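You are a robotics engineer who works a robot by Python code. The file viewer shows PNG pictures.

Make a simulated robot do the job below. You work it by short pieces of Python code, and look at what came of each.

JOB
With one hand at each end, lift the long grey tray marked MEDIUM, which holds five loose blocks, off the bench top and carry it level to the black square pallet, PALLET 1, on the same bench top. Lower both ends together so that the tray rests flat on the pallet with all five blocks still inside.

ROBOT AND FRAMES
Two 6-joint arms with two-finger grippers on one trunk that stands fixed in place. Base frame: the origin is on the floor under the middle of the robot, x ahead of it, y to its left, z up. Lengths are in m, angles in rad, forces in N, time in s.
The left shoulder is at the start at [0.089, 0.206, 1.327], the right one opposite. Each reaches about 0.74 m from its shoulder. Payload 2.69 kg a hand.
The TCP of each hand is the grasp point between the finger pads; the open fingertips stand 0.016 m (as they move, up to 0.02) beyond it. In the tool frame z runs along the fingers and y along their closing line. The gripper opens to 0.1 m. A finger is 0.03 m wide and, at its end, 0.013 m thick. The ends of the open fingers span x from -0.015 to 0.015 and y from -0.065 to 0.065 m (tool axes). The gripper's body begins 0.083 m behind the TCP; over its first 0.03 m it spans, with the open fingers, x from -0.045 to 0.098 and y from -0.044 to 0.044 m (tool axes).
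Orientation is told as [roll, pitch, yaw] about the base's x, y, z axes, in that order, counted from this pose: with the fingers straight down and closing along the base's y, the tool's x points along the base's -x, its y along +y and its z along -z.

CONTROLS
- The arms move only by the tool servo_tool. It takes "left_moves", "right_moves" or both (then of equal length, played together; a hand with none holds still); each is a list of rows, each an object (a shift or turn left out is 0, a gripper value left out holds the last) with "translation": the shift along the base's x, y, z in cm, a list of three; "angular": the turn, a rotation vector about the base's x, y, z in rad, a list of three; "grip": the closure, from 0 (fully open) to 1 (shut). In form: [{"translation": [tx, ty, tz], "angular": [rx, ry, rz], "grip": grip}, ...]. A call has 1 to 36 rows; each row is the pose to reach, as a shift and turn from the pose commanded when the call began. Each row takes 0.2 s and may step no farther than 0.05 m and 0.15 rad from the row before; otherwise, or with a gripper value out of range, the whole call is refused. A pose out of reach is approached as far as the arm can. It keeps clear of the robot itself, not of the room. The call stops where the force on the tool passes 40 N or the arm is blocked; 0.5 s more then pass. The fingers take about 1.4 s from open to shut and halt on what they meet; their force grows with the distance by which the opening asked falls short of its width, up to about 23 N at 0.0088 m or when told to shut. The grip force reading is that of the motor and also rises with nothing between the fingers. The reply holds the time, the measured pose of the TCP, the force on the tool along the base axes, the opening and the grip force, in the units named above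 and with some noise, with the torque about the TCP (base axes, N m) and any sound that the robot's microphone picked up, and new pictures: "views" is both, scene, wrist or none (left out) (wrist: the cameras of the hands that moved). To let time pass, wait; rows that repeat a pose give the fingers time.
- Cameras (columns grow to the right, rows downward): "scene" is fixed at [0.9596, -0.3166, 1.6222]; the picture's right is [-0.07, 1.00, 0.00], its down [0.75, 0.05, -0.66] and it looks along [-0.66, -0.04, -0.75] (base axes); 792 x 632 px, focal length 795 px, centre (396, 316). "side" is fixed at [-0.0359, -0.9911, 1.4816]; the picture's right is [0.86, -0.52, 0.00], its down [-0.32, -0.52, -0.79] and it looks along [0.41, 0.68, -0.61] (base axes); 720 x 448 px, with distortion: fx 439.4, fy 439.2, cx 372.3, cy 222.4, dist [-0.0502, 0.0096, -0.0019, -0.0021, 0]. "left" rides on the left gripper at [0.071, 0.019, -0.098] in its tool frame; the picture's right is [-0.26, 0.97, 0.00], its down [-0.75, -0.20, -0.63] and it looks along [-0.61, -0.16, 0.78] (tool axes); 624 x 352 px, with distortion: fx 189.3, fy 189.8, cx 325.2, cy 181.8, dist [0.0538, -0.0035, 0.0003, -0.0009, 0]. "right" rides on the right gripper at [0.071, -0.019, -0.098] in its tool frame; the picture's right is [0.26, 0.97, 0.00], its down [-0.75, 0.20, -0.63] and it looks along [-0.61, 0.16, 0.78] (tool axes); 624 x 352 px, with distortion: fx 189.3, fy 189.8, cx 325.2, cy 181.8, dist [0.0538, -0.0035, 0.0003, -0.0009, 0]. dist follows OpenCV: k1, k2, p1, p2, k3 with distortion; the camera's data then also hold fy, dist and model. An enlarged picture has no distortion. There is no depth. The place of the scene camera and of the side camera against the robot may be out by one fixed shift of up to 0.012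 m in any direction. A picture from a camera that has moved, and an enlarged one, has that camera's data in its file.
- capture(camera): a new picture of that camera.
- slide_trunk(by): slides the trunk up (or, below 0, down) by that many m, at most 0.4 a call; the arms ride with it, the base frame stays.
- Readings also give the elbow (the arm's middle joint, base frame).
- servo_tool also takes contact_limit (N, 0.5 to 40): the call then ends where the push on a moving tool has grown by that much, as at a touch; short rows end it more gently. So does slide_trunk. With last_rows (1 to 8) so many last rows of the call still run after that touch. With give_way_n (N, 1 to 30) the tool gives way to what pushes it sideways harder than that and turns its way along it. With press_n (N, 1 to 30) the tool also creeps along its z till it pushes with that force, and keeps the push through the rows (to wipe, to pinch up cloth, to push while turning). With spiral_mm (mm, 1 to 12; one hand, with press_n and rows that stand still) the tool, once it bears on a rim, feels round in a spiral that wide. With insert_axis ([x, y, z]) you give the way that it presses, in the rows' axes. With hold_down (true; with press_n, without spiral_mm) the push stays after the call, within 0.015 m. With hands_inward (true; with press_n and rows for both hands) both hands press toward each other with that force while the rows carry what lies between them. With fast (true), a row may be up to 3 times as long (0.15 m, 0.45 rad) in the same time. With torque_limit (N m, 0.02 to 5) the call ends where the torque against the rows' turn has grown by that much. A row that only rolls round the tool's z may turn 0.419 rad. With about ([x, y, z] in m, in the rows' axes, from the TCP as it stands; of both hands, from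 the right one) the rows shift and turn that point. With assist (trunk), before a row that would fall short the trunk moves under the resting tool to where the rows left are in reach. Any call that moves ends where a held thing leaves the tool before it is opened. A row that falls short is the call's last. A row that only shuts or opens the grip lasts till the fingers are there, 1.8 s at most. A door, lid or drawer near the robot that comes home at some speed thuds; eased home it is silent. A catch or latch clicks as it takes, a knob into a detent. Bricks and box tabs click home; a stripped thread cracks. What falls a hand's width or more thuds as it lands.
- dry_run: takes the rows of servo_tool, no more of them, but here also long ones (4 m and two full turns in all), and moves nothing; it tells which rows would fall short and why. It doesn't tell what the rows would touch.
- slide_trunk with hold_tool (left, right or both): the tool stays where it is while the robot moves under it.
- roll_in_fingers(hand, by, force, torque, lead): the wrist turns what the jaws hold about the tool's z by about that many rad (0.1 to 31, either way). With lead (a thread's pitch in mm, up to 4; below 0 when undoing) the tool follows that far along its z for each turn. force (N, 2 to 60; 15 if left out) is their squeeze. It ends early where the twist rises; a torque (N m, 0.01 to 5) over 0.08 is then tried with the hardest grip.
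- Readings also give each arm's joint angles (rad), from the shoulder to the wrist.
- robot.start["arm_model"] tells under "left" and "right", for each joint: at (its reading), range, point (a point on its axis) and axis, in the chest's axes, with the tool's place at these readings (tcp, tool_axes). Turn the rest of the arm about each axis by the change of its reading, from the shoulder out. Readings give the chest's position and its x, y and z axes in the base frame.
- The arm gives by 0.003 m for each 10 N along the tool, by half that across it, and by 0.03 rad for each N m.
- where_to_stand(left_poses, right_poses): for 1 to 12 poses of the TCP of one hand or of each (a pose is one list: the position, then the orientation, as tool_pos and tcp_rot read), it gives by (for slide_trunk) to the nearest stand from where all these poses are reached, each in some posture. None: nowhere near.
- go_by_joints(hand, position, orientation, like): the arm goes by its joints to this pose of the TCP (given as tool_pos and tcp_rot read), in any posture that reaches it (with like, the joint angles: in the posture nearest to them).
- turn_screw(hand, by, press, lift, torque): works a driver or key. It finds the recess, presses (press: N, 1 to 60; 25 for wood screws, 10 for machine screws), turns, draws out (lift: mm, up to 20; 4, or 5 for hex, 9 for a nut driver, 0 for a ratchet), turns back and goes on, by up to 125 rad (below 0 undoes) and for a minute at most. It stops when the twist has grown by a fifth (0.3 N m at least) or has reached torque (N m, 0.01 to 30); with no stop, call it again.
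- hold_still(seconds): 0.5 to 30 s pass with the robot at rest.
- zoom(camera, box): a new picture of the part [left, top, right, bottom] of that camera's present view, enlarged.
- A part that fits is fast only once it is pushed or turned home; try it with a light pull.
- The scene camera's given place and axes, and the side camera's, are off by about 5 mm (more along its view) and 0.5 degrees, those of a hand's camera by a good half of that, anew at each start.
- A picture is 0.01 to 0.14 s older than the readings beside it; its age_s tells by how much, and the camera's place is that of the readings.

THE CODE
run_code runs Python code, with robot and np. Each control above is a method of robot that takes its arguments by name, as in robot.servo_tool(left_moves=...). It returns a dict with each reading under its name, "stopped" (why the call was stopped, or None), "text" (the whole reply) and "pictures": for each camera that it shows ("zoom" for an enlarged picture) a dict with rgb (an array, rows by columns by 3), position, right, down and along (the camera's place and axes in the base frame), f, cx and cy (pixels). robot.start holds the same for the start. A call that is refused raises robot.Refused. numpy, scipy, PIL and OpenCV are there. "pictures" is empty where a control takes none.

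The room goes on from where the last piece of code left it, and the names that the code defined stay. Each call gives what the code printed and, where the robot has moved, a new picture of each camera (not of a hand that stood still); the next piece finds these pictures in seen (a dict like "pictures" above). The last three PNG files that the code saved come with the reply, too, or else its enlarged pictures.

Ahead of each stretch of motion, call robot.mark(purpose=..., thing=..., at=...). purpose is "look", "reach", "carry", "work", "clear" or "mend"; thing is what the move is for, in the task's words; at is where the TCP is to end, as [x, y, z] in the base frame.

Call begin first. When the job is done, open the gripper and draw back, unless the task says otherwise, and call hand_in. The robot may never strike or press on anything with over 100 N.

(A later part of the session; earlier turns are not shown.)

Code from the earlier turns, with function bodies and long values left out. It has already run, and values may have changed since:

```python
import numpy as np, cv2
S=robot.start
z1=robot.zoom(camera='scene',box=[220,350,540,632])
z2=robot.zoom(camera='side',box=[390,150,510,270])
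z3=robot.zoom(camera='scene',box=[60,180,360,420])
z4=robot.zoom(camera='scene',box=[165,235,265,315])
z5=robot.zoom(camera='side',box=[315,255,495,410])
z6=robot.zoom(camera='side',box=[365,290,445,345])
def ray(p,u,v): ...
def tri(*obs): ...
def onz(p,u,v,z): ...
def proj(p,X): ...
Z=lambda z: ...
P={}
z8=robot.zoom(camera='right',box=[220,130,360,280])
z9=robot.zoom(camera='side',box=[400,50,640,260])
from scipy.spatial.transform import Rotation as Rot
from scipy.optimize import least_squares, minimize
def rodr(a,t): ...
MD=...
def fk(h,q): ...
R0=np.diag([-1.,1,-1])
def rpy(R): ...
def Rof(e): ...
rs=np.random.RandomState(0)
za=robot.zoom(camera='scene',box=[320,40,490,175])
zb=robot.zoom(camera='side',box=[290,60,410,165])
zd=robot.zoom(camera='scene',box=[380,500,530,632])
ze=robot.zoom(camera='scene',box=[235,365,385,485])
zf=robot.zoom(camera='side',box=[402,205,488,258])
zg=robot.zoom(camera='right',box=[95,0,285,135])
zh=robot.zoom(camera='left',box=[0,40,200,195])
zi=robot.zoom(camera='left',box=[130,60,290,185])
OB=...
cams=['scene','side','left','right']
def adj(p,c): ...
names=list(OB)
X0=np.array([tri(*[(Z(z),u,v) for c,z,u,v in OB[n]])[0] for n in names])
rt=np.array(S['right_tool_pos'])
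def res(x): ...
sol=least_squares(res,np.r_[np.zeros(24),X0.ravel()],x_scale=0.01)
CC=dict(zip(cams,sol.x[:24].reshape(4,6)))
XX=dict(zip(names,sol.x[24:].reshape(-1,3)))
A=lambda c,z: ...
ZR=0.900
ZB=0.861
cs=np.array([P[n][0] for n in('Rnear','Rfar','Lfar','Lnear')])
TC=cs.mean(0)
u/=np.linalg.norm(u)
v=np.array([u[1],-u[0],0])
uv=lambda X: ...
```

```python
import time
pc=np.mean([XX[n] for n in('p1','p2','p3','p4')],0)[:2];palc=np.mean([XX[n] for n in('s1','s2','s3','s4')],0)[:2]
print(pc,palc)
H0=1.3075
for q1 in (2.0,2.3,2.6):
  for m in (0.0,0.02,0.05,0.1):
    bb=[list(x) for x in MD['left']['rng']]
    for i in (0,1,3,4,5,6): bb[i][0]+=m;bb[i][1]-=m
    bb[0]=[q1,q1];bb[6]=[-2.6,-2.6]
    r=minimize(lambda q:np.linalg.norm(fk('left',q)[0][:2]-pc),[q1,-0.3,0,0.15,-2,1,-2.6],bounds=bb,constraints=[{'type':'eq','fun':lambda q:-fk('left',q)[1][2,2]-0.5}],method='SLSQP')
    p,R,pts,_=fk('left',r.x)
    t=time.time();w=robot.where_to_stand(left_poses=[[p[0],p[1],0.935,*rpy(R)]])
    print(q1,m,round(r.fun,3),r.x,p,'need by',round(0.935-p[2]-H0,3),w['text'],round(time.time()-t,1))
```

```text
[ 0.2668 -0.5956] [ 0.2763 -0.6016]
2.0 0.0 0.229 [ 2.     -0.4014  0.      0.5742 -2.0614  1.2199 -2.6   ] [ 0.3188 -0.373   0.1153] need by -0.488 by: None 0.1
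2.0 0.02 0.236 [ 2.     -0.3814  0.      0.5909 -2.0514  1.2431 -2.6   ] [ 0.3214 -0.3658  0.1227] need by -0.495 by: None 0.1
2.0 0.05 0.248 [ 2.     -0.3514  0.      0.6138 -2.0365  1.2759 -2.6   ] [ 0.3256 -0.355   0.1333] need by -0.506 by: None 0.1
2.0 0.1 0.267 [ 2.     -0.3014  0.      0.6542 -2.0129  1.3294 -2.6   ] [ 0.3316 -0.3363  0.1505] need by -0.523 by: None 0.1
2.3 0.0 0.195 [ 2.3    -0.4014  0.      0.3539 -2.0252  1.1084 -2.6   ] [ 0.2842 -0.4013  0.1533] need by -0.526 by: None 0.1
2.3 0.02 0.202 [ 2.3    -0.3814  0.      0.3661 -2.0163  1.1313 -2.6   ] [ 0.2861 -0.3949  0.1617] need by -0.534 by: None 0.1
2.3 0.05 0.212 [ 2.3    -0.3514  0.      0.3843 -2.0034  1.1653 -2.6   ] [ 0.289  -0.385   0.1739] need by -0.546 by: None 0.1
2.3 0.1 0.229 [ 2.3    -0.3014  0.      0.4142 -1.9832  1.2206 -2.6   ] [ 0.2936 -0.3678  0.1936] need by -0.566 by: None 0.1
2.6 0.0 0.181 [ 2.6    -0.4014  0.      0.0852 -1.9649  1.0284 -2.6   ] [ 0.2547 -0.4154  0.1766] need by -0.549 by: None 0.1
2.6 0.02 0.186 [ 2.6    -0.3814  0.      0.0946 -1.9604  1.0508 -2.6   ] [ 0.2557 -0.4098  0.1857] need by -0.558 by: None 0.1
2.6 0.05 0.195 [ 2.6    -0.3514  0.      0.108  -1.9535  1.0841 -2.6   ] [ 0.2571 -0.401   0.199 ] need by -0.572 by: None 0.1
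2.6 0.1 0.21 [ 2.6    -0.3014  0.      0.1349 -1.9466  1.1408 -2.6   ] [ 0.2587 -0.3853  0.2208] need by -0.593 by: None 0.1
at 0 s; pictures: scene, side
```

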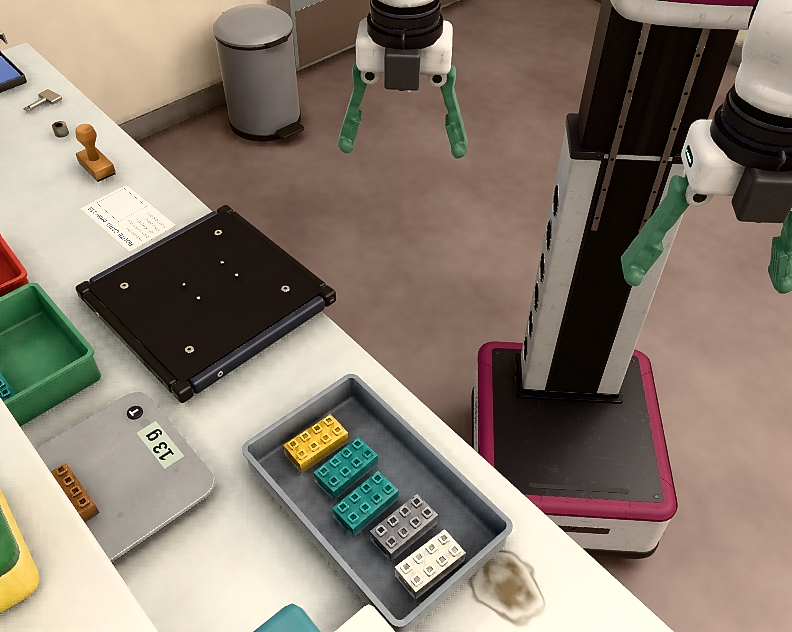

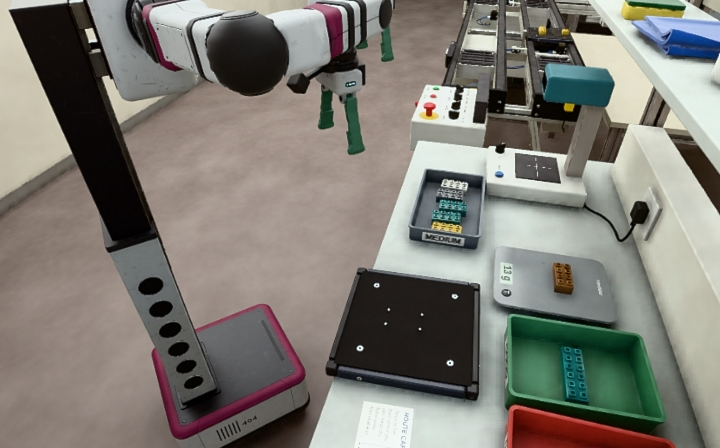

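```python
cur=S
def row(h,p,R,g=None,st=None):
    st=st or cur
    d={'translation':[float(a) for a in (np.array(p)-np.array(st[h+'_tool_pos']))*100],'angular':[float(a) for a in Rot.from_matrix(R@Rof(st[h+'_tcp_rot']).T).as_rotvec()]}
    if g is not None:d['grip']=float(g)
    return d
for q1 in (1.7,2.0,2.3,2.6):
  for m in (0.02,0.1,0.25):
    bb=[list(x) for x in MD['left']['rng']]
    for i in (0,1,3,4,5,6): bb[i][0]+=m;bb[i][1]-=m
    bb[0]=[q1,q1];bb[6]=[-2.6,-2.6]
    r=minimize(lambda q:np.linalg.norm(fk('left',q)[0][:2]-pc),[q1,-0.3,0,0.15,-2,1,-2.6],bounds=bb,constraints=[{'type':'eq','fun':lambda q:-fk('left',q)[1][2,2]-0.5}],method='SLSQP')
    p,R,pts,_=fk('left',r.x);p=p+[0,0,H0]
    w=robot.where_to_stand(left_poses=[[*p,*rpy(R)]])
    d=robot.dry_run(left_moves=[row('left',p,R)])
    print(q1,m,round(r.fun,3),r.x,p,w['text'],'|',d['text'])
```

```text
1.7 0.02 0.282 [ 1.7    -0.3814  0.      0.7379 -2.0755  1.3549 -2.6   ] [ 0.3607 -0.3301  1.3684] by: None | left hand would fall short: row 1 (row 1: the arm would meet the robot's body; short by 0.202 m and 0.733 rad; no clear posture reaches the last pose from here; with assist the robot looks for a place from which the rows are in reach)
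1.7 0.1 0.315 [ 1.7    -0.3014  0.      0.8278 -2.0386  1.44   -2.6   ] [ 0.3714 -0.2982  1.3945] by: None | left hand would fall short: row 1 (row 1: the arm would meet the robot's body; short by 0.121 m and 0.454 rad; no clear posture reaches the last pose from here; with assist the robot looks for a place from which the rows are in reach)
1.7 0.25 0.377 [ 1.7    -0.1514  0.      1.005  -1.9684  1.5745 -2.6   ] [ 0.382  -0.2364  1.4383] by: 0.0 | left hand would fall short: row 1 (row 1: joint 5 at its end (1 is at the shoulder); short by 0.269 m and 1.047 rad; another posture of the arm reaches the last pose; with assist the robot looks for a place from which the rows are in reach)
2.0 0.02 0.236 [ 2.     -0.3814  0.      0.5909 -2.0514  1.2431 -2.6   ] [ 0.3214 -0.3658  1.4302] by: None | left hand would fall short: row 1 (row 1: the arm would meet the robot's body; short by 0.307 m and 0.925 rad; no clear posture reaches the last pose from here; with assist the robot looks for a place from which the rows are in reach)
2.0 0.1 0.267 [ 2.     -0.3014  0.      0.6542 -2.0129  1.3294 -2.6   ] [ 0.3316 -0.3363  1.458 ] by: None | left hand would fall short: row 1 (row 1: the arm would meet the robot's body; short by 0.278 m and 0.838 rad; no clear posture reaches the last pose from here; with assist the robot looks for a place from which the rows are in reach)
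2.0 0.25 0.328 [ 2.     -0.1514  0.      0.7765 -1.9458  1.4746 -2.6   ] [ 0.3448 -0.2771  1.5047] by: None | left hand would fall short: row 1 (row 1: joint 5 at its end (1 is at the shoulder); short by 0.357 m and 1.117 rad; no clear posture reaches the last pose from here; with assist the robot looks for a place from which the rows are in reach)
2.3 0.02 0.202 [ 2.3    -0.3814  0.      0.3661 -2.0163  1.1313 -2.6   ] [ 0.2861 -0.3949  1.4692] by: None | left hand would fall short: row 1 (row 1: the arm would meet the robot's body; short by 0.384 m and 1.012 rad; no clear posture reaches the last pose from here; with assist the robot looks for a place from which the rows are in reach)
2.3 0.1 0.229 [ 2.3    -0.3014  0.      0.4142 -1.9832  1.2206 -2.6   ] [ 0.2936 -0.3678  1.5011] by: None | left hand would fall short: row 1 (row 1: joint 5 at its end (1 is at the shoulder); short by 0.398 m and 1.065 rad; no clear posture reaches the last pose from here; with assist the robot looks for a place from which the rows are in reach)
2.3 0.25 0.287 [ 2.3    -0.1514  0.      0.5    -1.9276  1.3769 -2.6   ] [ 0.3052 -0.3112  1.5545] by: None | left hand would fall short: row 1 (row 1: joint 5 at its end (1 is at the shoulder); short by 0.426 m and 1.134 rad; no clear posture reaches the last pose from here; with assist the robot looks for a place from which the rows are in reach)
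2.6 0.02 0.186 [ 2.6    -0.3814  0.      0.0946 -1.9604  1.0508 -2.6   ] [ 0.2557 -0.4098  1.4932] by: None | left hand would fall short: row 1 (row 1: joint 5 at its end (1 is at the shoulder); short by 0.449 m and 1.082 rad; no clear posture reaches the last pose from here; with assist the robot looks for a place from which the rows are in reach)
2.6 0.1 0.21 [ 2.6    -0.3014  0.      0.1349 -1.9466  1.1408 -2.6   ] [ 0.2587 -0.3853  1.5283] by: None | left hand would fall short: row 1 (row 1: joint 5 at its end (1 is at the shoulder); short by 0.467 m and 1.1 rad; no clear posture reaches the last pose from here; with assist the robot looks for a place from which the rows are in reach)
2.6 0.25 0.265 [ 2.6    -0.1514  0.      0.2849 -1.9812  1.3307 -2.6   ] [ 0.2535 -0.331   1.5903] by: None | left hand would fall short: row 1 (row 1: joint 5 at its end (1 is at the shoulder); short by 0.497 m and 1.187 rad; no clear posture reaches the last pose from here; with assist the robot looks for a place from which the rows are in reach)
at 0 s; pictures: scene, side
```

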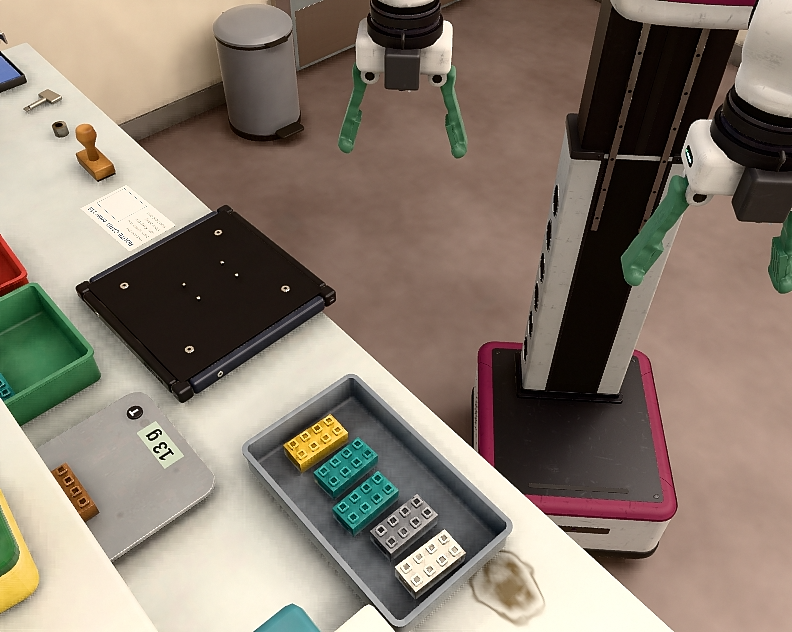

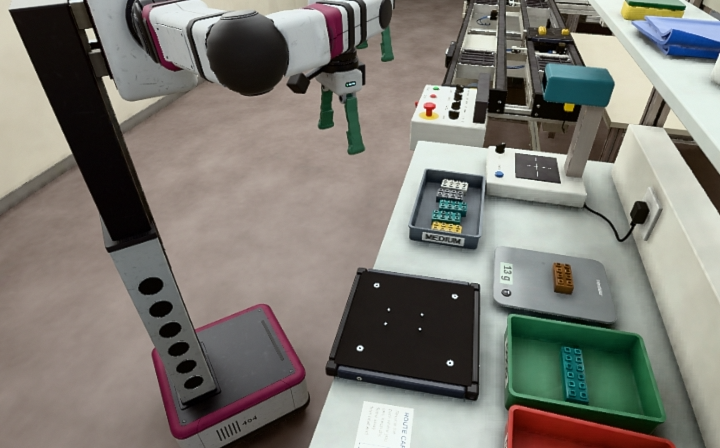

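```python
Ra=Rof([0,0,-1.0]);pa=np.array([0.05,-0.65,1.13])
zero={'translation':[0,0,0]}
print(robot.dry_run(right_moves=[row('right',pa,Ra)])['text'])
for q1 in (1.7,2.0,2.3,2.6):
  for m in (0.02,0.1,0.25,0.4):
    bb=[list(x) for x in MD['left']['rng']]
    bb[1][0]+=m;bb[3][0]=0.15
    bb[0]=[q1,q1];bb[6]=[-2.6,-2.6]
    r=minimize(lambda q:np.linalg.norm(fk('left',q)[0][:2]-pc),[q1,-0.3,0,0.15,-2,1,-2.6],bounds=bb,constraints=[{'type':'eq','fun':lambda q:-fk('left',q)[1][2,2]-0.5}],method='SLSQP')
    q0=MD['left']['at']
    L=[zero]
    for s in np.linspace(0,1,11)[1:]:
        p,R,_,_=fk('left',q0+(r.x-q0)*s);p=p+[0,0,H0];L.append(row('left',p,R))
    w=robot.where_to_stand(left_poses=[[*p,*rpy(R)]],right_poses=[[*pa,*rpy(Ra)]])
    d=robot.dry_run(left_moves=L,right_moves=[row('right',pa,Ra)]*len(L))
    print(q1,m,round(r.fun,3),r.x,p,w['text'],'|',d['text'])
```

```text
ws are in reach)
1.7 0.4 0.436 [ 1.7    -0.0014  0.      1.1876 -1.8872  1.6813 -2.6   ] [ 0.3793 -0.1744  1.4726] by: None | right hand would fall short: row 1, 2, 3, 4, 5, 6, 7, 8, 9, 10, 11 (row 1: the arm can't take that pose from this posture; short by 0.377 m and 0.977 rad; no clear posture reaches the last pose from here; with assist the robot looks for a place from which the rows are in reach)
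2.0 0.02 0.236 [ 2.     -0.3814  0.      0.5909 -2.0514  1.2431 -2.6   ] [ 0.3214 -0.3658  1.4302] by: None | left hand would fall short: row 3, 4, 5, 6, 7, 8, 9, 10, 11 (row 3: the arm would meet the robot's body; short by 0.025 m and 0.087 rad; no clear posture reaches the last pose from here; with assist the robot looks for a place from which the rows are in reach)
right hand would fall short: row 1, 2, 3, 4, 5, 6, 7, 8, 9, 10, 11 (row 1: the arm can't take that pose from this posture; short by 0.377 m and 0.977 rad; no clear posture reaches the last pose from here; with assist the robot looks for a place from which the rows are in reach)
2.0 0.1 0.267 [ 2.     -0.3014  0.      0.6542 -2.0129  1.3294 -2.6   ] [ 0.3316 -0.3363  1.458 ] by: None | left hand would fall short: row 3, 4, 5, 6, 7, 8, 9, 10, 11 (row 3: the arm would meet the robot's body; short by 0.007 m and 0.017 rad; no clear posture reaches the last pose from here; with assist the robot looks for a place from which the rows are in reach)
right hand would fall short: row 1, 2, 3, 4, 5, 6, 7, 8, 9, 10, 11 (row 1: the arm can't take that pose from this posture; short by 0.377 m and 0.977 rad; no clear posture reaches the last pose from here; with assist the robot looks for a place from which the rows are in reach)
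2.0 0.25 0.328 [ 2.     -0.1514  0.      0.7767 -1.9459  1.4746 -2.6   ] [ 0.3448 -0.277   1.5047] by: None | left hand would fall short: row 5, 6, 7, 8, 9, 10, 11 (row 5: the arm would meet the robot's body; short by 0.012 m and 0.035 rad; no clear posture reaches the last pose from here; with assist the robot looks for a place from which the rows are in reach)
right hand would fall short: row 1, 2, 3, 4, 5, 6, 7, 8, 9, 10, 11 (row 1: the arm can't take that pose from this posture; short by 0.377 m and 0.977 rad; no clear posture reaches the last pose from here; with assist the robot looks for a place from which the rows are in reach)
2.0 0.4 0.39 [ 2.     -0.0014  0.      0.9049 -1.8769  1.6012 -2.6   ] [ 0.3489 -0.2146  1.5432] by: None | right hand would fall short: row 1, 2, 3, 4, 5, 6, 7, 8, 9, 10, 11 (row 1: the arm can't take that pose from this posture; short by 0.377 m and 0.977 rad; no clear posture reaches the last pose from here; with assist the robot looks for a place from which the rows are in reach)
2.3 0.02 0.202 [ 2.3    -0.3814  0.      0.3661 -2.0163  1.1313 -2.6   ] [ 0.2861 -0.3949  1.4692] by: None | left hand would fall short: row 3, 4, 5, 6, 7, 8, 9, 10, 11 (row 3: the arm would meet the robot's body; short by 0.047 m and 0.14 rad; no clear posture reaches the last pose from here; with assist the robot looks for a place from which the rows are in reach)
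right hand would fall short: row 1, 2, 3, 4, 5, 6, 7, 8, 9, 10, 11 (row 1: the arm can't take that pose from this posture; short by 0.377 m and 0.977 rad; no clear posture reaches the last pose from here; with assist the robot looks for a place from which the rows are in reach)
2.3 0.1 0.229 [ 2.3    -0.3014  0.      0.4142 -1.9832  1.2206 -2.6   ] [ 0.2936 -0.3678  1.5011] by: None | left hand would fall short: row 3, 4, 5, 6, 7, 8, 9, 10, 11 (row 3: the arm would meet the robot's body; short by 0.036 m and 0.105 rad; no clear posture reaches the last pose from here; with assist the robot looks for a place from which the rows are in reach)
right hand would fall short: row 1, 2, 3, 4, 5, 6, 7, 8, 9, 10, 11 (row 1: the arm can't take that pose from this posture; short by 0.377 m and 0.977 rad; no clear posture reaches the last pose from here; with assist the robot looks for a place from which the rows are in reach)
2.3 0.25 0.287 [ 2.3    -0.1514  0.      0.5    -1.9276  1.3769 -2.6   ] [ 0.3052 -0.3112  1.5545] by: None | left hand would fall short: row 4, 5, 6, 7, 8, 9, 10, 11 (row 4: the arm would meet the robot's body; short by 0.047 m and 0.14 rad; no clear posture reaches the last pose from here; with assist the robot looks for a place from which the rows are in reach)
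right hand would fall short: row 1, 2, 3, 4, 5, 6, 7, 8, 9, 10, 11 (row 1: the arm can't take that pose from this posture; short by 0.377 m and 0.977 rad; no clear posture reaches the last pose from here; with assist the robot looks for a place from which the rows are in reach)
2.3 0.4 0.35 [ 2.3    -0.0014  0.      0.5855 -1.8758  1.5218 -2.6   ] [ 0.3117 -0.2488  1.5994] by: None | left hand would fall short: row 5, 6, 7, 8, 9, 10, 11 (row 5: the arm would meet the robot's body; short by 0.011 m and 0.035 rad; no clear posture reaches the last pose from here; it does with the tool turned by [-0.524, -0.035, -0.035] rad about the base axes; with assist the robot looks for a place from which the rows are in reach)
right hand would fall short: row 1, 2, 3, 4, 5, 6, 7, 8, 9, 10, 11 (row 1: the arm can't take that pose from this posture; short by 0.377 m and 0.977 rad; no clear posture reaches the last pose from here; with assist the robot looks for a place from which the rows are in reach)
2.6 0.02 0.187 [ 2.6    -0.3814  0.      0.15   -2.0223  1.0703 -2.6   ] [ 0.2497 -0.4098  1.4951] by: None | left hand would fall short: row 2, 3, 4, 5, 6, 7, 8, 9, 10, 11 (row 2: the arm would meet the robot's body; short by 0.009 m and 0.017 rad; no clear posture reaches the last pose from here; with assist the robot looks for a place from which the rows are in reach)
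right hand would fall short: row 1, 2, 3, 4, 5, 6, 7, 8, 9, 10, 11 (row 1: the arm can't take that pose from this posture; short by 0.377 m and 0.977 rad; no clear posture reaches the last pose from here; with assist the robot looks for a place from which the rows are in reach)
2.6 0.1 0.211 [ 2.6    -0.3014  0.      0.15   -1.9623  1.1452 -2.6   ] [ 0.2572 -0.3853  1.5289] by: None | left hand would fall short: row 3, 4, 5, 6, 7, 8, 9, 10, 11 (row 3: the arm would meet the robot's body; short by 0.053 m and 0.14 rad; no clear posture reaches the last pose from here; with assist the robot looks for a place from which the rows are in reach)
right hand would fall short: row 1, 2, 3, 4, 5, 6, 7, 8, 9, 10, 11 (row 1: the arm can't take that pose from this posture; short by 0.377 m and 0.977 rad; no clear posture reaches the last pose from here; with assist the robot looks for a place from which the rows are in reach)
2.6 0.25 0.264 [ 2.6    -0.1514  0.      0.1857 -1.9096  1.2989 -2.6   ] [ 0.2664 -0.332   1.5871] by: None | left hand would fall short: row 3, 4, 5, 6, 7, 8, 9, 10, 11 (row 3: the arm would meet the robot's body; short by 0.034 m and 0.087 rad; no clear posture reaches the last pose from here; with assist the robot looks for a place from which the rows are in reach)
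right hand would fall short: row 1, 2, 3, 4, 5, 6, 7, 8, 9, 10, 11 (row 1: the arm can't take that pose from this posture; short by 0.377 m and 0.977 rad; no clear posture reaches the last pose from here; with assist the robot looks for a place from which the rows are in reach)
2.6 0.4 0.325 [ 2.6    -0.0014  0.      0.2348 -1.8815  1.4531 -2.6   ] [ 0.2715 -0.2708  1.6371] by: None | left hand would fall short: row 4, 5, 6, 7, 8, 9, 10, 11 (row 4: the arm would meet the robot's body; short by 0.049 m and 0.122 rad; no clear posture reaches the last pose from here; with assist the robot looks for a place from which the rows are in reach)
right hand would fall short: row 1, 2, 3, 4, 5, 6, 7, 8, 9, 10, 11 (row 1: the arm can't take that pose from this posture; short by 0.377 m and 0.977 rad; no clear posture reaches the last pose from here; with assist the robot looks for a place from which the rows are in reach)
at 0 s; pictures: scene, side
```

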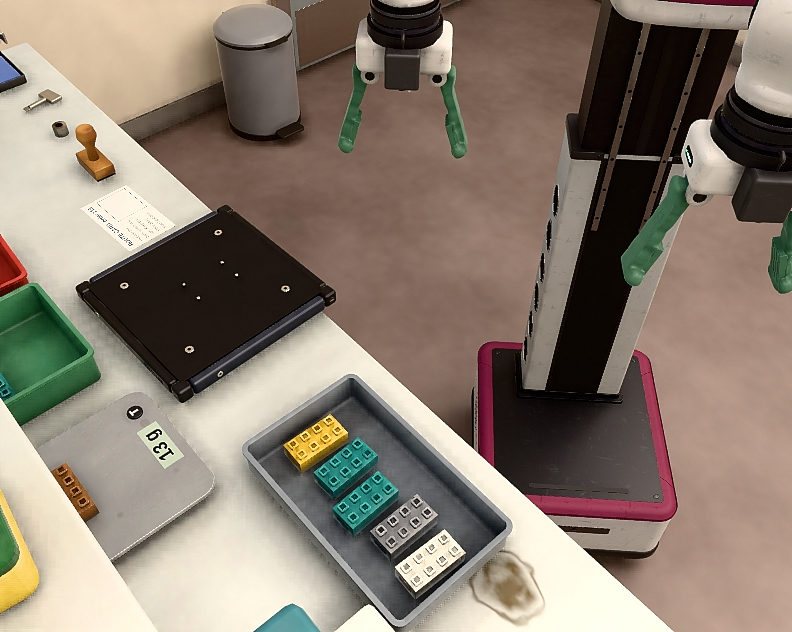

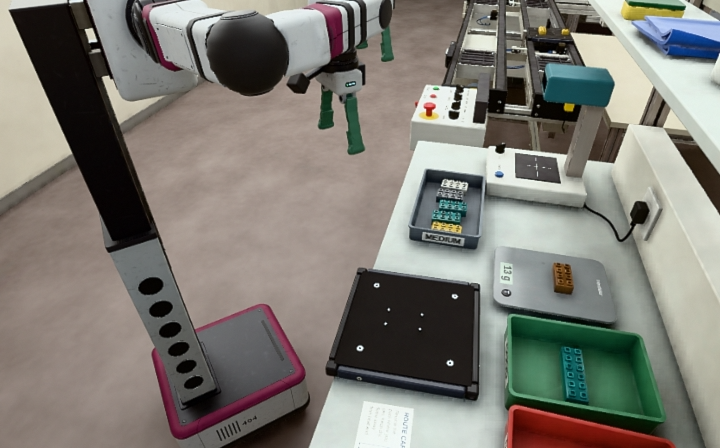

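```python
import re
def jpath(h,qs,n=None):
    L=[]
    for q in qs:
        p,R,_,_=fk(h,q);L.append(row(h,p+[0,0,cur['chest position'][2]],R))
    t=robot.dry_run(**{h+'_moves':L})['text']
    m=re.search(r'\(row (\d+): ([^;]*);',t)
    return (int(m.group(1)),m.group(2)) if m else (None,t)
q0=MD['left']['at']
for q1 in (0.2,0.5,0.8,1.0,1.2,1.3,1.4,1.5,1.6,1.7,1.8,1.9,2.0,2.2,2.4,2.6,2.8):
    a=np.array([q1,0.3 if q1<1.9 else 0.8,0,0.5,-2.3,1.4,-2.55]);b=a.copy();b[1]=-0.4
    mid=a.copy();mid[0]=q0[0]
    if q1>=1.9:b[1]=-0.2
    else: a[1]=0.1
    qs=[q0+(mid-q0)*s for s in (0.5,1)]+[mid+(a-mid)*s for s in (0.25,.5,.75,1)]+[a+(b-a)*s for s in np.linspace(0,1,31)[1:]]
    try:
        k,why=jpath('left',qs)
    except robot.Refused as e: print(e);continue
    print(q1,k,why,qs[k-2][:2] if k else None, fk('left',qs[k-2] if k else b)[2][3])
```

```text
0.2 24 the arm would meet the robot's body [ 0.2    -0.1833] [ 0.1512  0.1569 -0.2724]
0.5 24 the arm would meet the robot's body [ 0.5    -0.1833] [ 0.2252  0.1463 -0.2382]
0.8 28 the arm would meet the robot's body [ 0.8  -0.25] [ 0.2786  0.1119 -0.1833]
1.0 29 the arm would meet the robot's body [ 1.     -0.2667] [ 0.3049  0.0944 -0.1404]
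1.2 30 the arm would meet the robot's body [ 1.2    -0.2833] [ 0.3213  0.0757 -0.0938]
1.3 30 the arm would meet the robot's body [ 1.3    -0.2833] [ 0.3269  0.0682 -0.0695]
1.4 29 the arm would meet the robot's body [ 1.4    -0.2667] [ 0.3324  0.0646 -0.044 ]
1.5 28 the arm would meet the robot's body [ 1.5  -0.25] [ 0.3354  0.0607 -0.0178]
1.6 26 the arm would meet the robot's body [ 1.6    -0.2167] [0.338  0.0608 0.01  ]
1.7 24 the arm would meet the robot's body [ 1.7    -0.1833] [0.3377 0.0608 0.0385]
1.8 21 the arm would meet the robot's body [ 1.8    -0.1333] [0.3363 0.0649 0.0689]
1.9 33 the arm would meet the robot's body [ 1.9    -0.0667] [0.333  0.0733 0.1014]
2.0 32 the arm would meet the robot's body [ 2.     -0.0333] [0.3228 0.0739 0.1299]
2.2 28 the arm would meet the robot's body [2.2 0.1] [0.2969 0.0935 0.1918]
2.4 25 the arm would meet the robot's body [2.4 0.2] [0.2556 0.1076 0.2425]
2.6 26 the arm would meet the robot's body [2.6    0.1667] [0.2029 0.0893 0.2694]
2.8 26 the arm would meet the robot's body [2.8    0.1667] [0.1457 0.0831 0.2894]
at 0 s; pictures: scene, side
```

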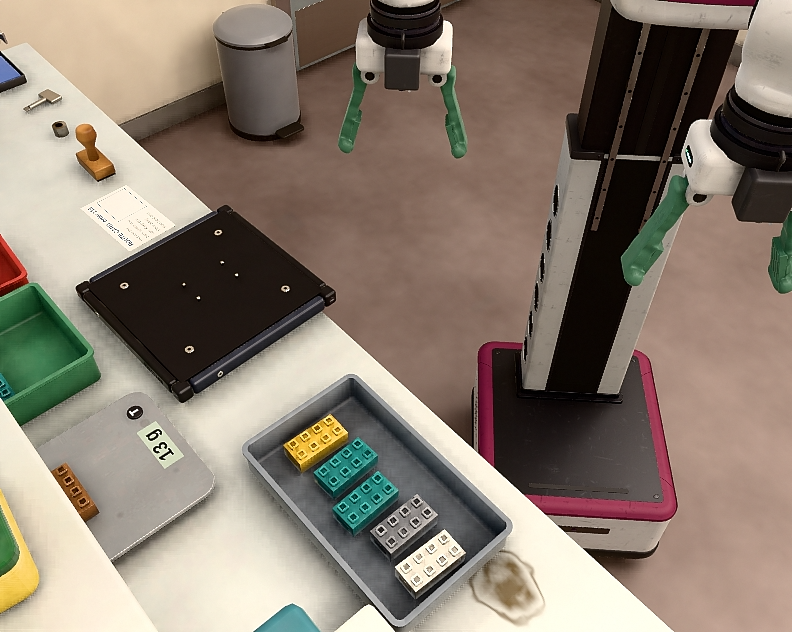

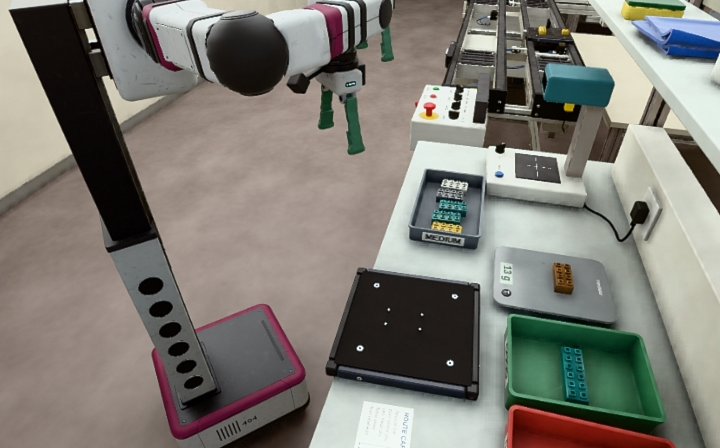

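```python
BQ1=[-1.2,0.2,0.5,0.8,1.0,1.2,1.3,1.4,1.5,1.6,1.7,1.8,1.9,2.0,2.2,2.4,2.6,2.8,3.0]
BQ2=[0,-.183,-.183,-.25,-.267,-.283,-.283,-.267,-.25,-.217,-.183,-.133,-.08,-.033,.1,.2,.167,.167,.167]
q2min=lambda q1:np.interp(q1,BQ1,BQ2)
b=[tuple(x) for x in MD['left']['rng']]
for q1max in (2.0,2.96):
 b[0]=(-1,q1max)
 for tilt in (0,30,45,60,75,90):
    best=[]
    for k in range(16):
        q0=rs.uniform(MD['left']['rng'][:,0],MD['left']['rng'][:,1]);q0[0]=min(q0[0],q1max)
        r=minimize(lambda q:np.linalg.norm(fk('left',q)[0][:2]-pc),q0,bounds=b,constraints=[{'type':'ineq','fun':lambda q:-fk('left',q)[1][2,2]-np.cos(np.radians(tilt+0.5))},{'type':'ineq','fun':lambda q:q[1]-q2min(q[0])}],method='SLSQP')
        if r.success: best.append((r.fun,r.x))
    best.sort(key=lambda x:x[0]);d,q=best[0];p,R,pts,_=fk('left',q)
    print(tilt,round(d,3),q,p,R[:,2],'elbow',pts[3],'wrist',pts[5])
```

```text
0 0.523 [ 1.5452 -0.2351  0.      0.6318 -2.8623  2.0071  0.3733] [ 0.4812 -0.1191 -0.1337] [-0.0024 -0.0085 -1.    ] elbow [ 0.3369  0.0607 -0.0053] wrist [ 0.4817 -0.1173  0.0713]
30 0.425 [ 1.7    -0.183   0.      0.8644 -2.2393  1.9569  0.5142] [ 0.4031 -0.1935  0.0269] [-0.0809 -0.5011 -0.8616] elbow [0.3378 0.0608 0.0385] wrist [ 0.4198 -0.0908  0.2035]
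45 0.389 [ 1.7    -0.183   0.      0.9043 -2.0898  1.7537  0.2626] [ 0.3918 -0.2268  0.0703] [-0.0979 -0.7065 -0.7009] elbow [0.3378 0.0608 0.0385] wrist [ 0.4119 -0.0819  0.214 ]
60 0.364 [ 1.7    -0.183   0.      0.9704 -1.9807  1.5418  0.0882] [ 0.3803 -0.2501  0.1244] [-0.0931 -0.8654 -0.4924] elbow [0.3378 0.0608 0.0385] wrist [ 0.3994 -0.0727  0.2253]
75 0.349 [ 1.7    -0.183   0.      1.0504 -1.9193  1.3165  2.2535] [ 0.3707 -0.262   0.184 ] [-0.0641 -0.966  -0.2504] elbow [0.3378 0.0608 0.0385] wrist [ 0.3839 -0.064   0.2353]
90 0.347 [ 1.7    -0.183   0.      1.1027 -1.9113  1.167   0.7771] [ 0.367  -0.2636  0.2223] [-0.0301 -0.9957 -0.0879] elbow [0.3378 0.0609 0.0385] wrist [ 0.3732 -0.0594  0.2403]
0 0.523 [ 1.5452 -0.2351  0.      0.6318 -2.8623  2.0071  0.938 ] [ 0.4812 -0.1191 -0.1337] [-0.0024 -0.0085 -1.    ] elbow [ 0.3369  0.0607 -0.0053] wrist [ 0.4817 -0.1173  0.0713]
30 0.425 [ 1.7    -0.183   0.      0.8632 -2.2409  1.9554  1.1006] [ 0.4037 -0.1937  0.0266] [-0.0795 -0.5013 -0.8616] elbow [0.3378 0.0608 0.0385] wrist [ 0.42   -0.0909  0.2032]
45 0.389 [ 1.7    -0.183   0.      0.9046 -2.0898  1.7539 -0.1415] [ 0.3917 -0.2268  0.0704] [-0.0979 -0.7065 -0.7009] elbow [0.3378 0.0608 0.0385] wrist [ 0.4118 -0.0819  0.214 ]
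60 0.364 [ 1.7    -0.183   0.      0.9686 -1.9808  1.541   0.2378] [ 0.3807 -0.2502  0.1242] [-0.093  -0.8654 -0.4924] elbow [0.3378 0.0608 0.0385] wrist [ 0.3998 -0.0728  0.2251]
75 0.349 [ 1.7    -0.183   0.      1.0483 -1.9159  1.3169  0.6228] [ 0.3705 -0.262   0.1839] [-0.0671 -0.9658 -0.2504] elbow [0.3378 0.0608 0.0385] wrist [ 0.3843 -0.064   0.2352]
90 0.347 [ 1.7    -0.183   0.      1.1085 -1.9111  1.1697 -0.7106] [ 0.3653 -0.2631  0.2227] [-0.0326 -0.9956 -0.088 ] elbow [0.3378 0.0608 0.0385] wrist [ 0.372  -0.059   0.2407]
at 0 s; pictures: none, as the robot has not moved
```

```python
SC=adj(S['pictures']['scene'],CC['scene']);SD=adj(S['pictures']['side'],CC['side']);LC=adj(S['pictures']['left'],CC['left']);RC=adj(S['pictures']['right'],CC['right'])
print('bench corner',uv(onz(A('side',z9),139,198,ZB)),uv(onz(LC,377,153,ZB)),uv(onz(A('right',z8),536,269,ZB)),'end',uv(onz(A('side',z9),285,212,ZB)))
print('device top',[uv(onz(A('side',z9),*p,0.905)) for p in [(283,283),(289,209),(497,312)]],'knob',uv(tri((A('side',z9),313,208),(A('right',z8),357,317))[0]))
print('scale',[uv(onz(SC,*p,0.879)) for p in [(137,391),(150,397),(212,472),(213,490),(115,560)]])
X,e=tri((SC,93,352),(SD,510,315));print('green bin',uv(X),e,[uv(onz(SC,*p,X[2])) for p in [(36,284),(93,348)]])
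print('card',uv(P['card1'][0]),uv(P['card2'][0]))
X,e=tri((SD,430,106),(RC,399,275));print('estop',X,uv(X),e)
X,e=tri((A('side',z9),124,156),(LC,360,215));print('ctl box corner',X,uv(X),e)
zj=robot.zoom(camera='scene',box=[120,340,230,420])
zk=robot.zoom(camera='scene',box=[270,260,360,335])
zl=robot.zoom(camera='side',box=[320,345,400,400])
```

```text
bench corner [ 0.354  -0.1275  0.861 ] [ 0.3552 -0.1296  0.861 ] [ 0.3586 -0.1261  0.861 ] end [0.3592 0.0819 0.861 ]
device top [array([0.0906, 0.0808, 0.905 ]), array([0.2817, 0.0826, 0.905 ]), array([0.084 , 0.3156, 0.905 ])] knob [0.2537 0.1102 0.9208]
scale [array([-0.2822,  0.1159,  0.879 ]), array([-0.2648,  0.109 ,  0.879 ]), array([-0.1349,  0.1095,  0.879 ]), array([-0.116 ,  0.1205,  0.879 ]), array([-0.1143,  0.2347,  0.879 ])]
green bin [-0.3393  0.1326  0.9106] [0.0006637081775980693, 0.0006637081775979418] [array([-0.4846,  0.1335,  0.9106]), array([-0.3446,  0.1291,  0.9106])]
card [-0.5195 -0.0745  0.8611] [-0.5142  0.0011  0.8611]
estop [0.8214 0.0718 0.9099] [ 0.495  -0.1145  0.9099] [0.0075130371047662245, 0.007513037104766087]
ctl box corner [ 0.6723 -0.0846  1.0116] [ 0.2789 -0.1111  1.0116] [0.05612441394447137, 0.05612441394447139]
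at 0 s; pictures: 113_zoom.png, 114_zoom.png, 115_zoom.png
```

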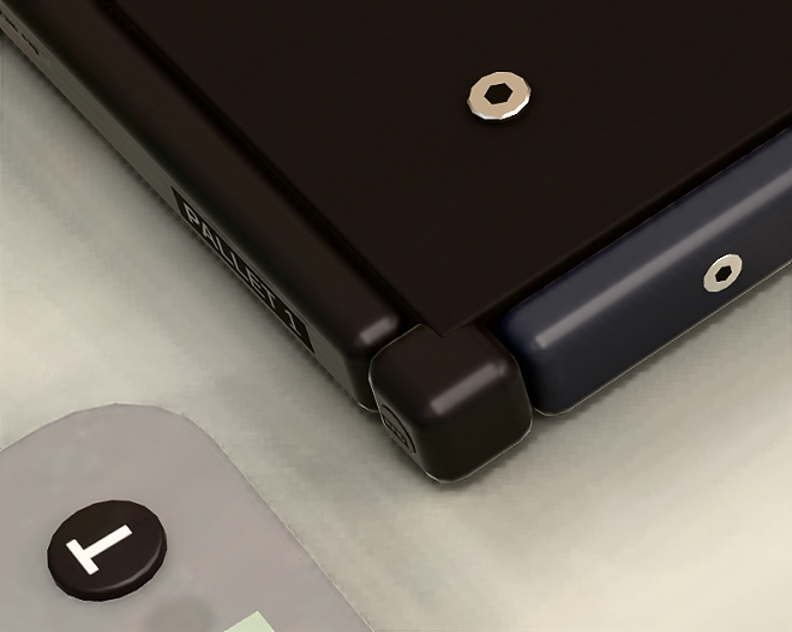

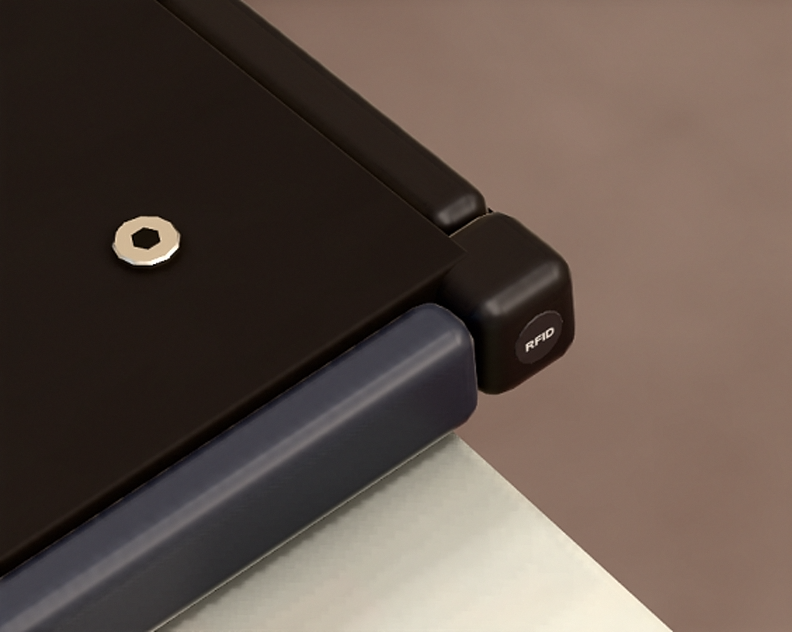

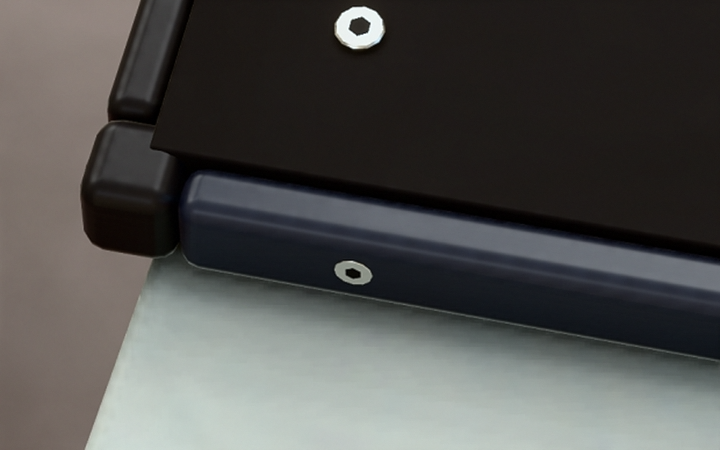

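```python
ez=np.array([0,0,1.])
TC0=np.array([TC[0],TC[1],0])
W=lambda a,b,z:TC0+a*u+b*v+z*ez
YAW0=np.arctan2(v[1],v[0])
def Rh(tilt=0,lean=0,yaw=0,roll=0):
    # tilt: fingers point toward +v; lean: fingers point toward +u; yaw ccw; roll about tool z (deg)
    return Rot.from_euler('z',YAW0+np.radians(yaw)).as_matrix()@Rot.from_euler('y',-np.radians(tilt)).as_matrix()@Rot.from_euler('x',np.radians(lean)).as_matrix()@R0@Rot.from_euler('z',np.radians(roll)).as_matrix()
def TP(T,a,b,z):
    c,s=np.cos(np.radians(T[2])),np.sin(np.radians(T[2]))
    return W(T[0]+a*c+b*s,T[1]-a*s+b*c,z+T[3])
IDX=[0,1,3,4,5,6]
def ik(h,p,R,H,q0,it=40):
    q=np.array(q0,float);p=p-[0,0,H]
    for k in range(it):
        pp,RR,pts,axs=fk(h,q)
        e=np.r_[p-pp,0.2*Rot.from_matrix(R@RR.T).as_rotvec()]
        if np.linalg.norm(e)<1e-5:break
        J=np.r_[np.cross(axs[IDX],pp-pts[IDX]).T,0.2*axs[IDX].T]
        dq=np.linalg.solve(J.T@J+1e-6*np.eye(6)+0.02*(e@e)*np.eye(6),J.T@e)
        q[IDX]+=dq*min(1,0.4/np.abs(dq).max())
    return q,np.linalg.norm(e)
def marg(h,q):
    r=MD[h]['rng'];m=np.minimum(q-r[:,0],r[:,1]-q);m[2]=q[1]-q2min(q[0]);return m
def allik(h,p,R,H,n=30):
    out=[];r=MD[h]['rng']
    for k in range(n):
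        q,e=ik(h,p,R,H,rs.uniform(r[:,0],r[:,1]))
        q=(q+np.pi)%(2*np.pi)-np.pi
        if e<1e-4 and marg(h,q).min()>0 and not any(np.abs(q-o).max()<0.02 for o in out):out.append(q)
    return out
def elb(h,q,H): return uv(fk(h,q)[2][3]+[0,0,H])
def wr(h,q,H): return uv(fk(h,q)[2][5]+[0,0,H])
def Lpose(T,th,vt,zt,roll=0,lean=0):
    R=Rh(th,lean,T[2],roll);return TP(T,0.125,vt,zt)-0.009*R[:,2],R
T0=(0,0,0,0)
for th,vt,zt in [(45,-0.05,0.897),(50,-0.047,0.897),(55,-0.045,0.8975),(55,-0.04,0.894),(60,-0.04,0.897),(60,-0.034,0.894),(65,-0.03,0.896),(70,-0.02,0.896)]:
    p,R=Lpose(T0,th,vt,zt)
    for H in (0.86,0.90,0.94,0.98,1.02):
        q,e=ik('left',p,R,H,[1.6,-0.2,0,0.5,-2.8,1,-2.5])
        print(th,vt,H,q,round(e,4),'m',marg('left',q)[2].round(3),wr('left',q,H))
```

```text
45 -0.05 0.86 [ 2.061  -0.1107  0.     -0.0277 -2.5414  1.0206 -3.2936] 0.0419 m -0.118 [ 0.1287 -0.2316  1.0412]
45 -0.05 0.9 [ 1.9879 -0.1477  0.     -0.0127 -2.5586  0.9756 -3.312 ] 0.0339 m -0.109 [ 0.1286 -0.2217  1.0453]
45 -0.05 0.94 [ 1.7511 -0.1833  0.      0.3425 -2.7191  1.1008 -3.2241] 0.0212 m -0.026 [ 0.1287 -0.2172  1.0476]
45 -0.05 0.98 [ 1.969  -0.2243  0.     -0.2928 -2.4504  0.6962 -3.4861] 0.0123 m -0.177 [ 0.1279 -0.217   1.0468]
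45 -0.05 1.02 [ 1.8854 -0.2492  0.     -0.2752 -2.4886  0.6379 -3.4839] 0.0098 m -0.162 [ 0.129  -0.2148  1.0491]
50 -0.047 0.86 [ 2.0055 -0.1255  0.      0.0461 -2.5326  0.9695 -3.3081] 0.0311 m -0.096 [ 0.1276 -0.2278  1.0309]
50 -0.047 0.9 [ 1.941  -0.1622  0.      0.0394 -2.5554  0.9143 -3.3422] 0.022 m -0.101 [ 0.1273 -0.2187  1.0341]
50 -0.047 0.94 [ 1.8847 -0.2037  0.     -0.0068 -2.5197  0.8272 -3.4119] 0.0013 m -0.116 [ 0.1253 -0.212   1.0345]
50 -0.047 0.98 [ 1.6429 -0.237   0.      0.3346 -2.7021  0.9362 -3.3177] 0.0 m -0.035 [ 0.125  -0.2109  1.0345]
50 -0.047 1.02 [ 1.5363 -0.2666  0.      0.3788 -2.7562  0.8902 -3.3318] 0.0 m -0.029 [ 0.125  -0.2109  1.0345]
55 -0.045 0.86 [ 1.8321 -0.1393  0.      0.3762 -2.6425  1.044  -3.2271] 0.0084 m -0.023 [ 0.1273 -0.2299  1.0188]
55 -0.045 0.9 [ 1.7646 -0.1829  0.      0.3548 -2.632   0.9765 -3.2906] 0.0 m -0.032 [ 0.125  -0.2203  1.0202]
55 -0.045 0.94 [ 1.6102 -0.2216  0.      0.5104 -2.7238  0.9928 -3.2756] 0.0 m -0.008 [ 0.125  -0.2203  1.0202]
55 -0.045 0.98 [ 1.4916 -0.2566  0.      0.577  -2.784   0.9608 -3.2934] 0.0 m -0.005 [ 0.125  -0.2203  1.0202]
55 -0.045 1.02 [ 1.3973 -0.2857  0.      0.5852 -2.8224  0.895  -3.3272] 0.0 m -0.018 [ 0.125  -0.2203  1.0202]
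55 -0.04 0.86 [ 2.0571 -0.1481  0.     -0.1368 -2.4139  0.7783 -3.4373] 0.0085 m -0.153 [ 0.127  -0.226   1.0153]
55 -0.04 0.9 [ 1.86   -0.1856  0.      0.1331 -2.5424  0.8528 -3.3674] 0.0 m -0.084 [ 0.125  -0.2153  1.0167]
55 -0.04 0.94 [ 1.6541 -0.2218  0.      0.4029 -2.69    0.9257 -3.3003] 0.0 m -0.023 [ 0.125  -0.2153  1.0167]
55 -0.04 0.98 [ 1.5325 -0.2553  0.      0.479  -2.7543  0.8983 -3.3107] 0.0 m -0.016 [ 0.125  -0.2153  1.0167]
55 -0.04 1.02 [ 1.4431 -0.2829  0.      0.4804 -2.7888  0.8286 -3.3431] 0.0 m -0.023 [ 0.125  -0.2153  1.0167]
60 -0.04 0.86 [ 1.8136 -0.1611  0.      0.3459 -2.5922  0.9267 -3.2919] 0.0 m -0.035 [ 0.125  -0.2253  1.004 ]
60 -0.04 0.9 [ 1.6461 -0.2018  0.      0.5365 -2.6964  0.9619 -3.2632] 0.0 m -0.0 [ 0.125  -0.2253  1.004 ]
60 -0.04 0.94 [ 1.5168 -0.2404  0.      0.6287 -2.7635  0.9449 -3.2767] 0.0 m 0.004 [ 0.125  -0.2253  1.004 ]
60 -0.04 0.98 [ 1.4089 -0.2743  0.      0.6648 -2.8095  0.8954 -3.3096] 0.0 m -0.009 [ 0.125  -0.2253  1.004 ]
60 -0.04 1.02 [ 1.3217 -0.3013  0.      0.6517 -2.8342  0.8166 -3.3555] 0.0 m -0.022 [ 0.125  -0.2253  1.004 ]
60 -0.034 0.86 [ 1.9168 -0.1646  0.      0.1046 -2.4903  0.7939 -3.3823] 0.0041 m -0.092 [ 0.1252 -0.2201  1.0009]
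60 -0.034 0.9 [ 1.6952 -0.2021  0.      0.4176 -2.6574  0.8891 -3.2933] 0.0 m -0.018 [ 0.125  -0.2193  1.001 ]
60 -0.034 0.94 [ 1.5595 -0.239   0.      0.527  -2.7328  0.8807 -3.2955] 0.0 m -0.009 [ 0.125  -0.2193  1.001 ]
60 -0.034 0.98 [ 1.4528 -0.2713  0.      0.5642 -2.7789  0.8317 -3.3241] 0.0 m -0.013 [ 0.125  -0.2193  1.001 ]
60 -0.034 1.02 [ 1.3722 -0.2969  0.      0.5416 -2.7979  0.7479 -3.37  ] 0.0 m -0.025 [ 0.125  -0.2193  1.001 ]
65 -0.03 0.86 [ 1.7476 -0.1795  0.      0.4118 -2.6171  0.8433 -3.2912] 0.0 m -0.02 [ 0.125  -0.224   0.9864]
65 -0.03 0.9 [ 1.5982 -0.2191  0.      0.5566 -2.7056  0.8546 -3.2808] 0.0 m -0.002 [ 0.125  -0.224   0.9864]
65 -0.03 0.94 [ 1.4784 -0.2556  0.      0.6236 -2.7609  0.8232 -3.3047] 0.0 m -0.002 [ 0.125  -0.224   0.9864]
65 -0.03 0.98 [ 1.3798 -0.2866  0.      0.6364 -2.7916  0.7599 -3.3483] 0.0 m -0.016 [ 0.125  -0.224   0.9864]
65 -0.03 1.02 [ 1.3051 -0.3103  0.      0.5952 -2.7934  0.6649 -3.4093] 0.0 m -0.028 [ 0.125  -0.224   0.9864]
70 -0.02 0.86 [ 1.7085 -0.197   0.      0.4165 -2.6135  0.7272 -3.3159] 0.0 m -0.018 [ 0.125  -0.2211  0.9692]
70 -0.02 0.9 [ 1.569  -0.2346  0.      0.5353 -2.6924  0.724  -3.3152] 0.0 m -0.007 [ 0.125  -0.2211  0.9692]
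70 -0.02 0.94 [ 1.4581 -0.2686  0.      0.5796 -2.7328  0.6791 -3.3503] 0.0 m -0.011 [ 0.125  -0.2211  0.9692]
70 -0.02 0.98 [ 1.3714 -0.2966  0.      0.5648 -2.7389  0.5998 -3.4116] 0.0 m -0.025 [ 0.125  -0.2211  0.9692]
70 -0.02 1.02 [ 1.316  -0.3177  0.      0.4793 -2.69    0.4796 -3.5125] 0.0 m -0.037 [ 0.125  -0.2211  0.9692]
at 0 s; pictures: none, as the robot has not moved
```

```python
def show(n,h,p,R,H):
    s=allik(h,p,R,H,24)
    print(n,'H',H,'none' if not s else '')
    for q in s: print('    ',q.round(2),'m',marg(h,q).min().round(2),'elb',elb(h,q,H).round(3),'wr',wr(h,q,H).round(3))
for H in (0.95,):
  for th in (0,25,45):
    for uc,vc in ((0,0),(0.22,-0.04),(-0.04,-0.05)):
        show(f'tray th{th} {uc}','right',W(uc-0.125,vc,0.898),Rh(th),H)
for H in (0.95,1.08):
  for a in (-0.52,-0.4,-0.28,-0.17):
    show(f'pull {a}','right',W(a,-0.04,0.882),Rh(0,0,-90),H)
  for a in (0.1,0.05,-0.05,-0.23):
    show(f'push {a}','right',W(a,-0.05,0.882),Rh(10,0,-90),H)
```

```text
tray th0 0 H 0.95 none
tray th0 0.22 H 0.95 
     [ 1.62  0.59  0.    0.29 -2.84  1.98 -2.55] m 0.02 elb [-0.073 -0.2    1.033] wr [ 0.095 -0.04   1.103]
tray th0 -0.04 H 0.95 
     [-0.57  2.48  0.    1.25 -0.53  1.3  -2.74] m 0.08 elb [-0.296 -0.248  1.142] wr [-0.165 -0.05   1.103]
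tray th25 0 H 0.95 none
tray th25 0.22 H 0.95 none
tray th25 -0.04 H 0.95 
     [ 0.52  1.51  0.    2.22  1.4  -1.96  1.47] m 0.04 elb [-0.375 -0.196  0.961] wr [-0.165 -0.137  1.084]
     [-0.17  2.33  0.    1.68 -1.19  1.05 -2.2 ] m 0.24 elb [-0.353 -0.27   1.142] wr [-0.165 -0.137  1.084]
     [ 0.62  1.52  0.    1.74 -1.88  1.95 -2.16] m 0.06 elb [-0.367 -0.192  0.972] wr [-0.165 -0.137  1.084]
     [-0.06  2.34  0.    2.17  1.73 -1.01  1.47] m 0.22 elb [-0.358 -0.282  1.149] wr [-0.165 -0.137  1.084]
tray th45 0 H 0.95 
     [-0.36  2.52  0.    2.18  1.1  -0.78  2.03] m 0.05 elb [-0.302 -0.272  1.164] wr [-0.125 -0.145  1.043]
     [ 0.67  1.33  0.    1.86 -2.34  1.89 -2.18] m 0.12 elb [-0.334 -0.177  0.932] wr [-0.125 -0.145  1.043]
tray th45 0.22 H 0.95 
     [ 1.11  0.09  0.    1.44 -0.49 -2.    0.69] m 0.01 elb [-0.014 -0.273  0.847] wr [ 0.095 -0.185  1.043]
tray th45 -0.04 H 0.95 
     [-0.05  2.31  0.    2.   -1.73  1.01 -1.66] m 0.25 elb [-0.363 -0.279  1.143] wr [-0.165 -0.195  1.043]
     [ 0.24  1.63  0.    2.48  1.01 -1.77  1.64] m 0.04 elb [-0.404 -0.218  0.976] wr [-0.165 -0.195  1.043]
     [ 0.41  1.73  0.    2.06 -2.    1.64 -1.88] m 0.37 elb [-0.399 -0.22   1.011] wr [-0.165 -0.195  1.043]
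     [ 0.13  1.81  0.    2.47  1.04 -1.58  1.73] m 0.04 elb [-0.41  -0.233  1.021] wr [-0.165 -0.195  1.043]
pull -0.52 H 0.95 none
pull -0.4 H 0.95 none
pull -0.28 H 0.95 
     [ 0.26  1.77  0.    1.19 -1.47  1.87 -1.11] m 0.13 elb [-0.406 -0.227  1.014] wr [-0.28  -0.04   1.087]
     [-0.18  2.03  0.    1.18 -1.08  1.58 -1.19] m 0.43 elb [-0.398 -0.246  1.072] wr [-0.28  -0.04   1.087]
pull -0.17 H 0.95 
     [-0.63  2.48  0.    1.23 -0.51  1.27 -1.21] m 0.08 elb [-0.293 -0.241  1.135] wr [-0.17  -0.04   1.087]
push 0.1 H 0.95 none
push 0.05 H 0.95 none
push -0.05 H 0.95 none
push -0.23 H 0.95 
     [-0.52  2.38  0.    1.27 -0.8   1.39 -1.13] m 0.18 elb [-0.323 -0.246  1.131] wr [-0.194 -0.05   1.084]
pull -0.52 H 1.08 
     [-0.74  1.72  0.    0.61 -0.86  1.35 -2.01] m 0.41 elb [-0.453 -0.267  1.121] wr [-0.52  -0.04   1.087]
pull -0.4 H 1.08 none
pull -0.28 H 1.08 
     [-0.67  2.29  0.    1.72  2.28 -0.83  2.26] m 0.27 elb [-0.338 -0.232  1.233] wr [-0.28  -0.04   1.087]
     [-0.18  1.78  0.    1.82  1.73 -1.35  2.54] m 0.46 elb [-0.423 -0.239  1.135] wr [-0.28  -0.04   1.087]
     [-0.01  1.6   0.    1.31 -1.54  1.56 -1.06] m 0.44 elb [-0.421 -0.231  1.088] wr [-0.28  -0.04   1.087]
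     [-0.8   2.15  0.    1.33 -0.74  0.98 -1.31] m 0.35 elb [-0.371 -0.23   1.201] wr [-0.28  -0.04   1.087]
pull -0.17 H 1.08 
     [-0.99  2.54  0.    1.38 -0.32  0.83 -1.31] m 0.02 elb [-0.266 -0.212  1.227] wr [-0.17  -0.04   1.087]
     [ 0.47  1.21  0.    1.36 -1.98  1.94 -0.86] m 0.06 elb [-0.34  -0.188  1.011] wr [-0.17  -0.04   1.087]
push 0.1 H 1.08 
     [ 1.35  0.23  0.    0.46  0.18 -1.92  2.45] m 0.09 elb [-0.011 -0.244  1.054] wr [ 0.136 -0.05   1.084]
push 0.05 H 1.08 none
push -0.05 H 1.08 none
push -0.23 H 1.08 
     [-0.93  2.46  0.    1.4  -0.64  0.92 -1.15] m 0.11 elb [-0.29  -0.216  1.228] wr [-0.194 -0.05   1.084]
     [ 0.35  1.33  0.    1.43 -1.98  1.98 -0.88] m 0.02 elb [-0.371 -0.2    1.029] wr [-0.194 -0.05   1.084]
at 0 s; pictures: none, as the robot has not moved
```

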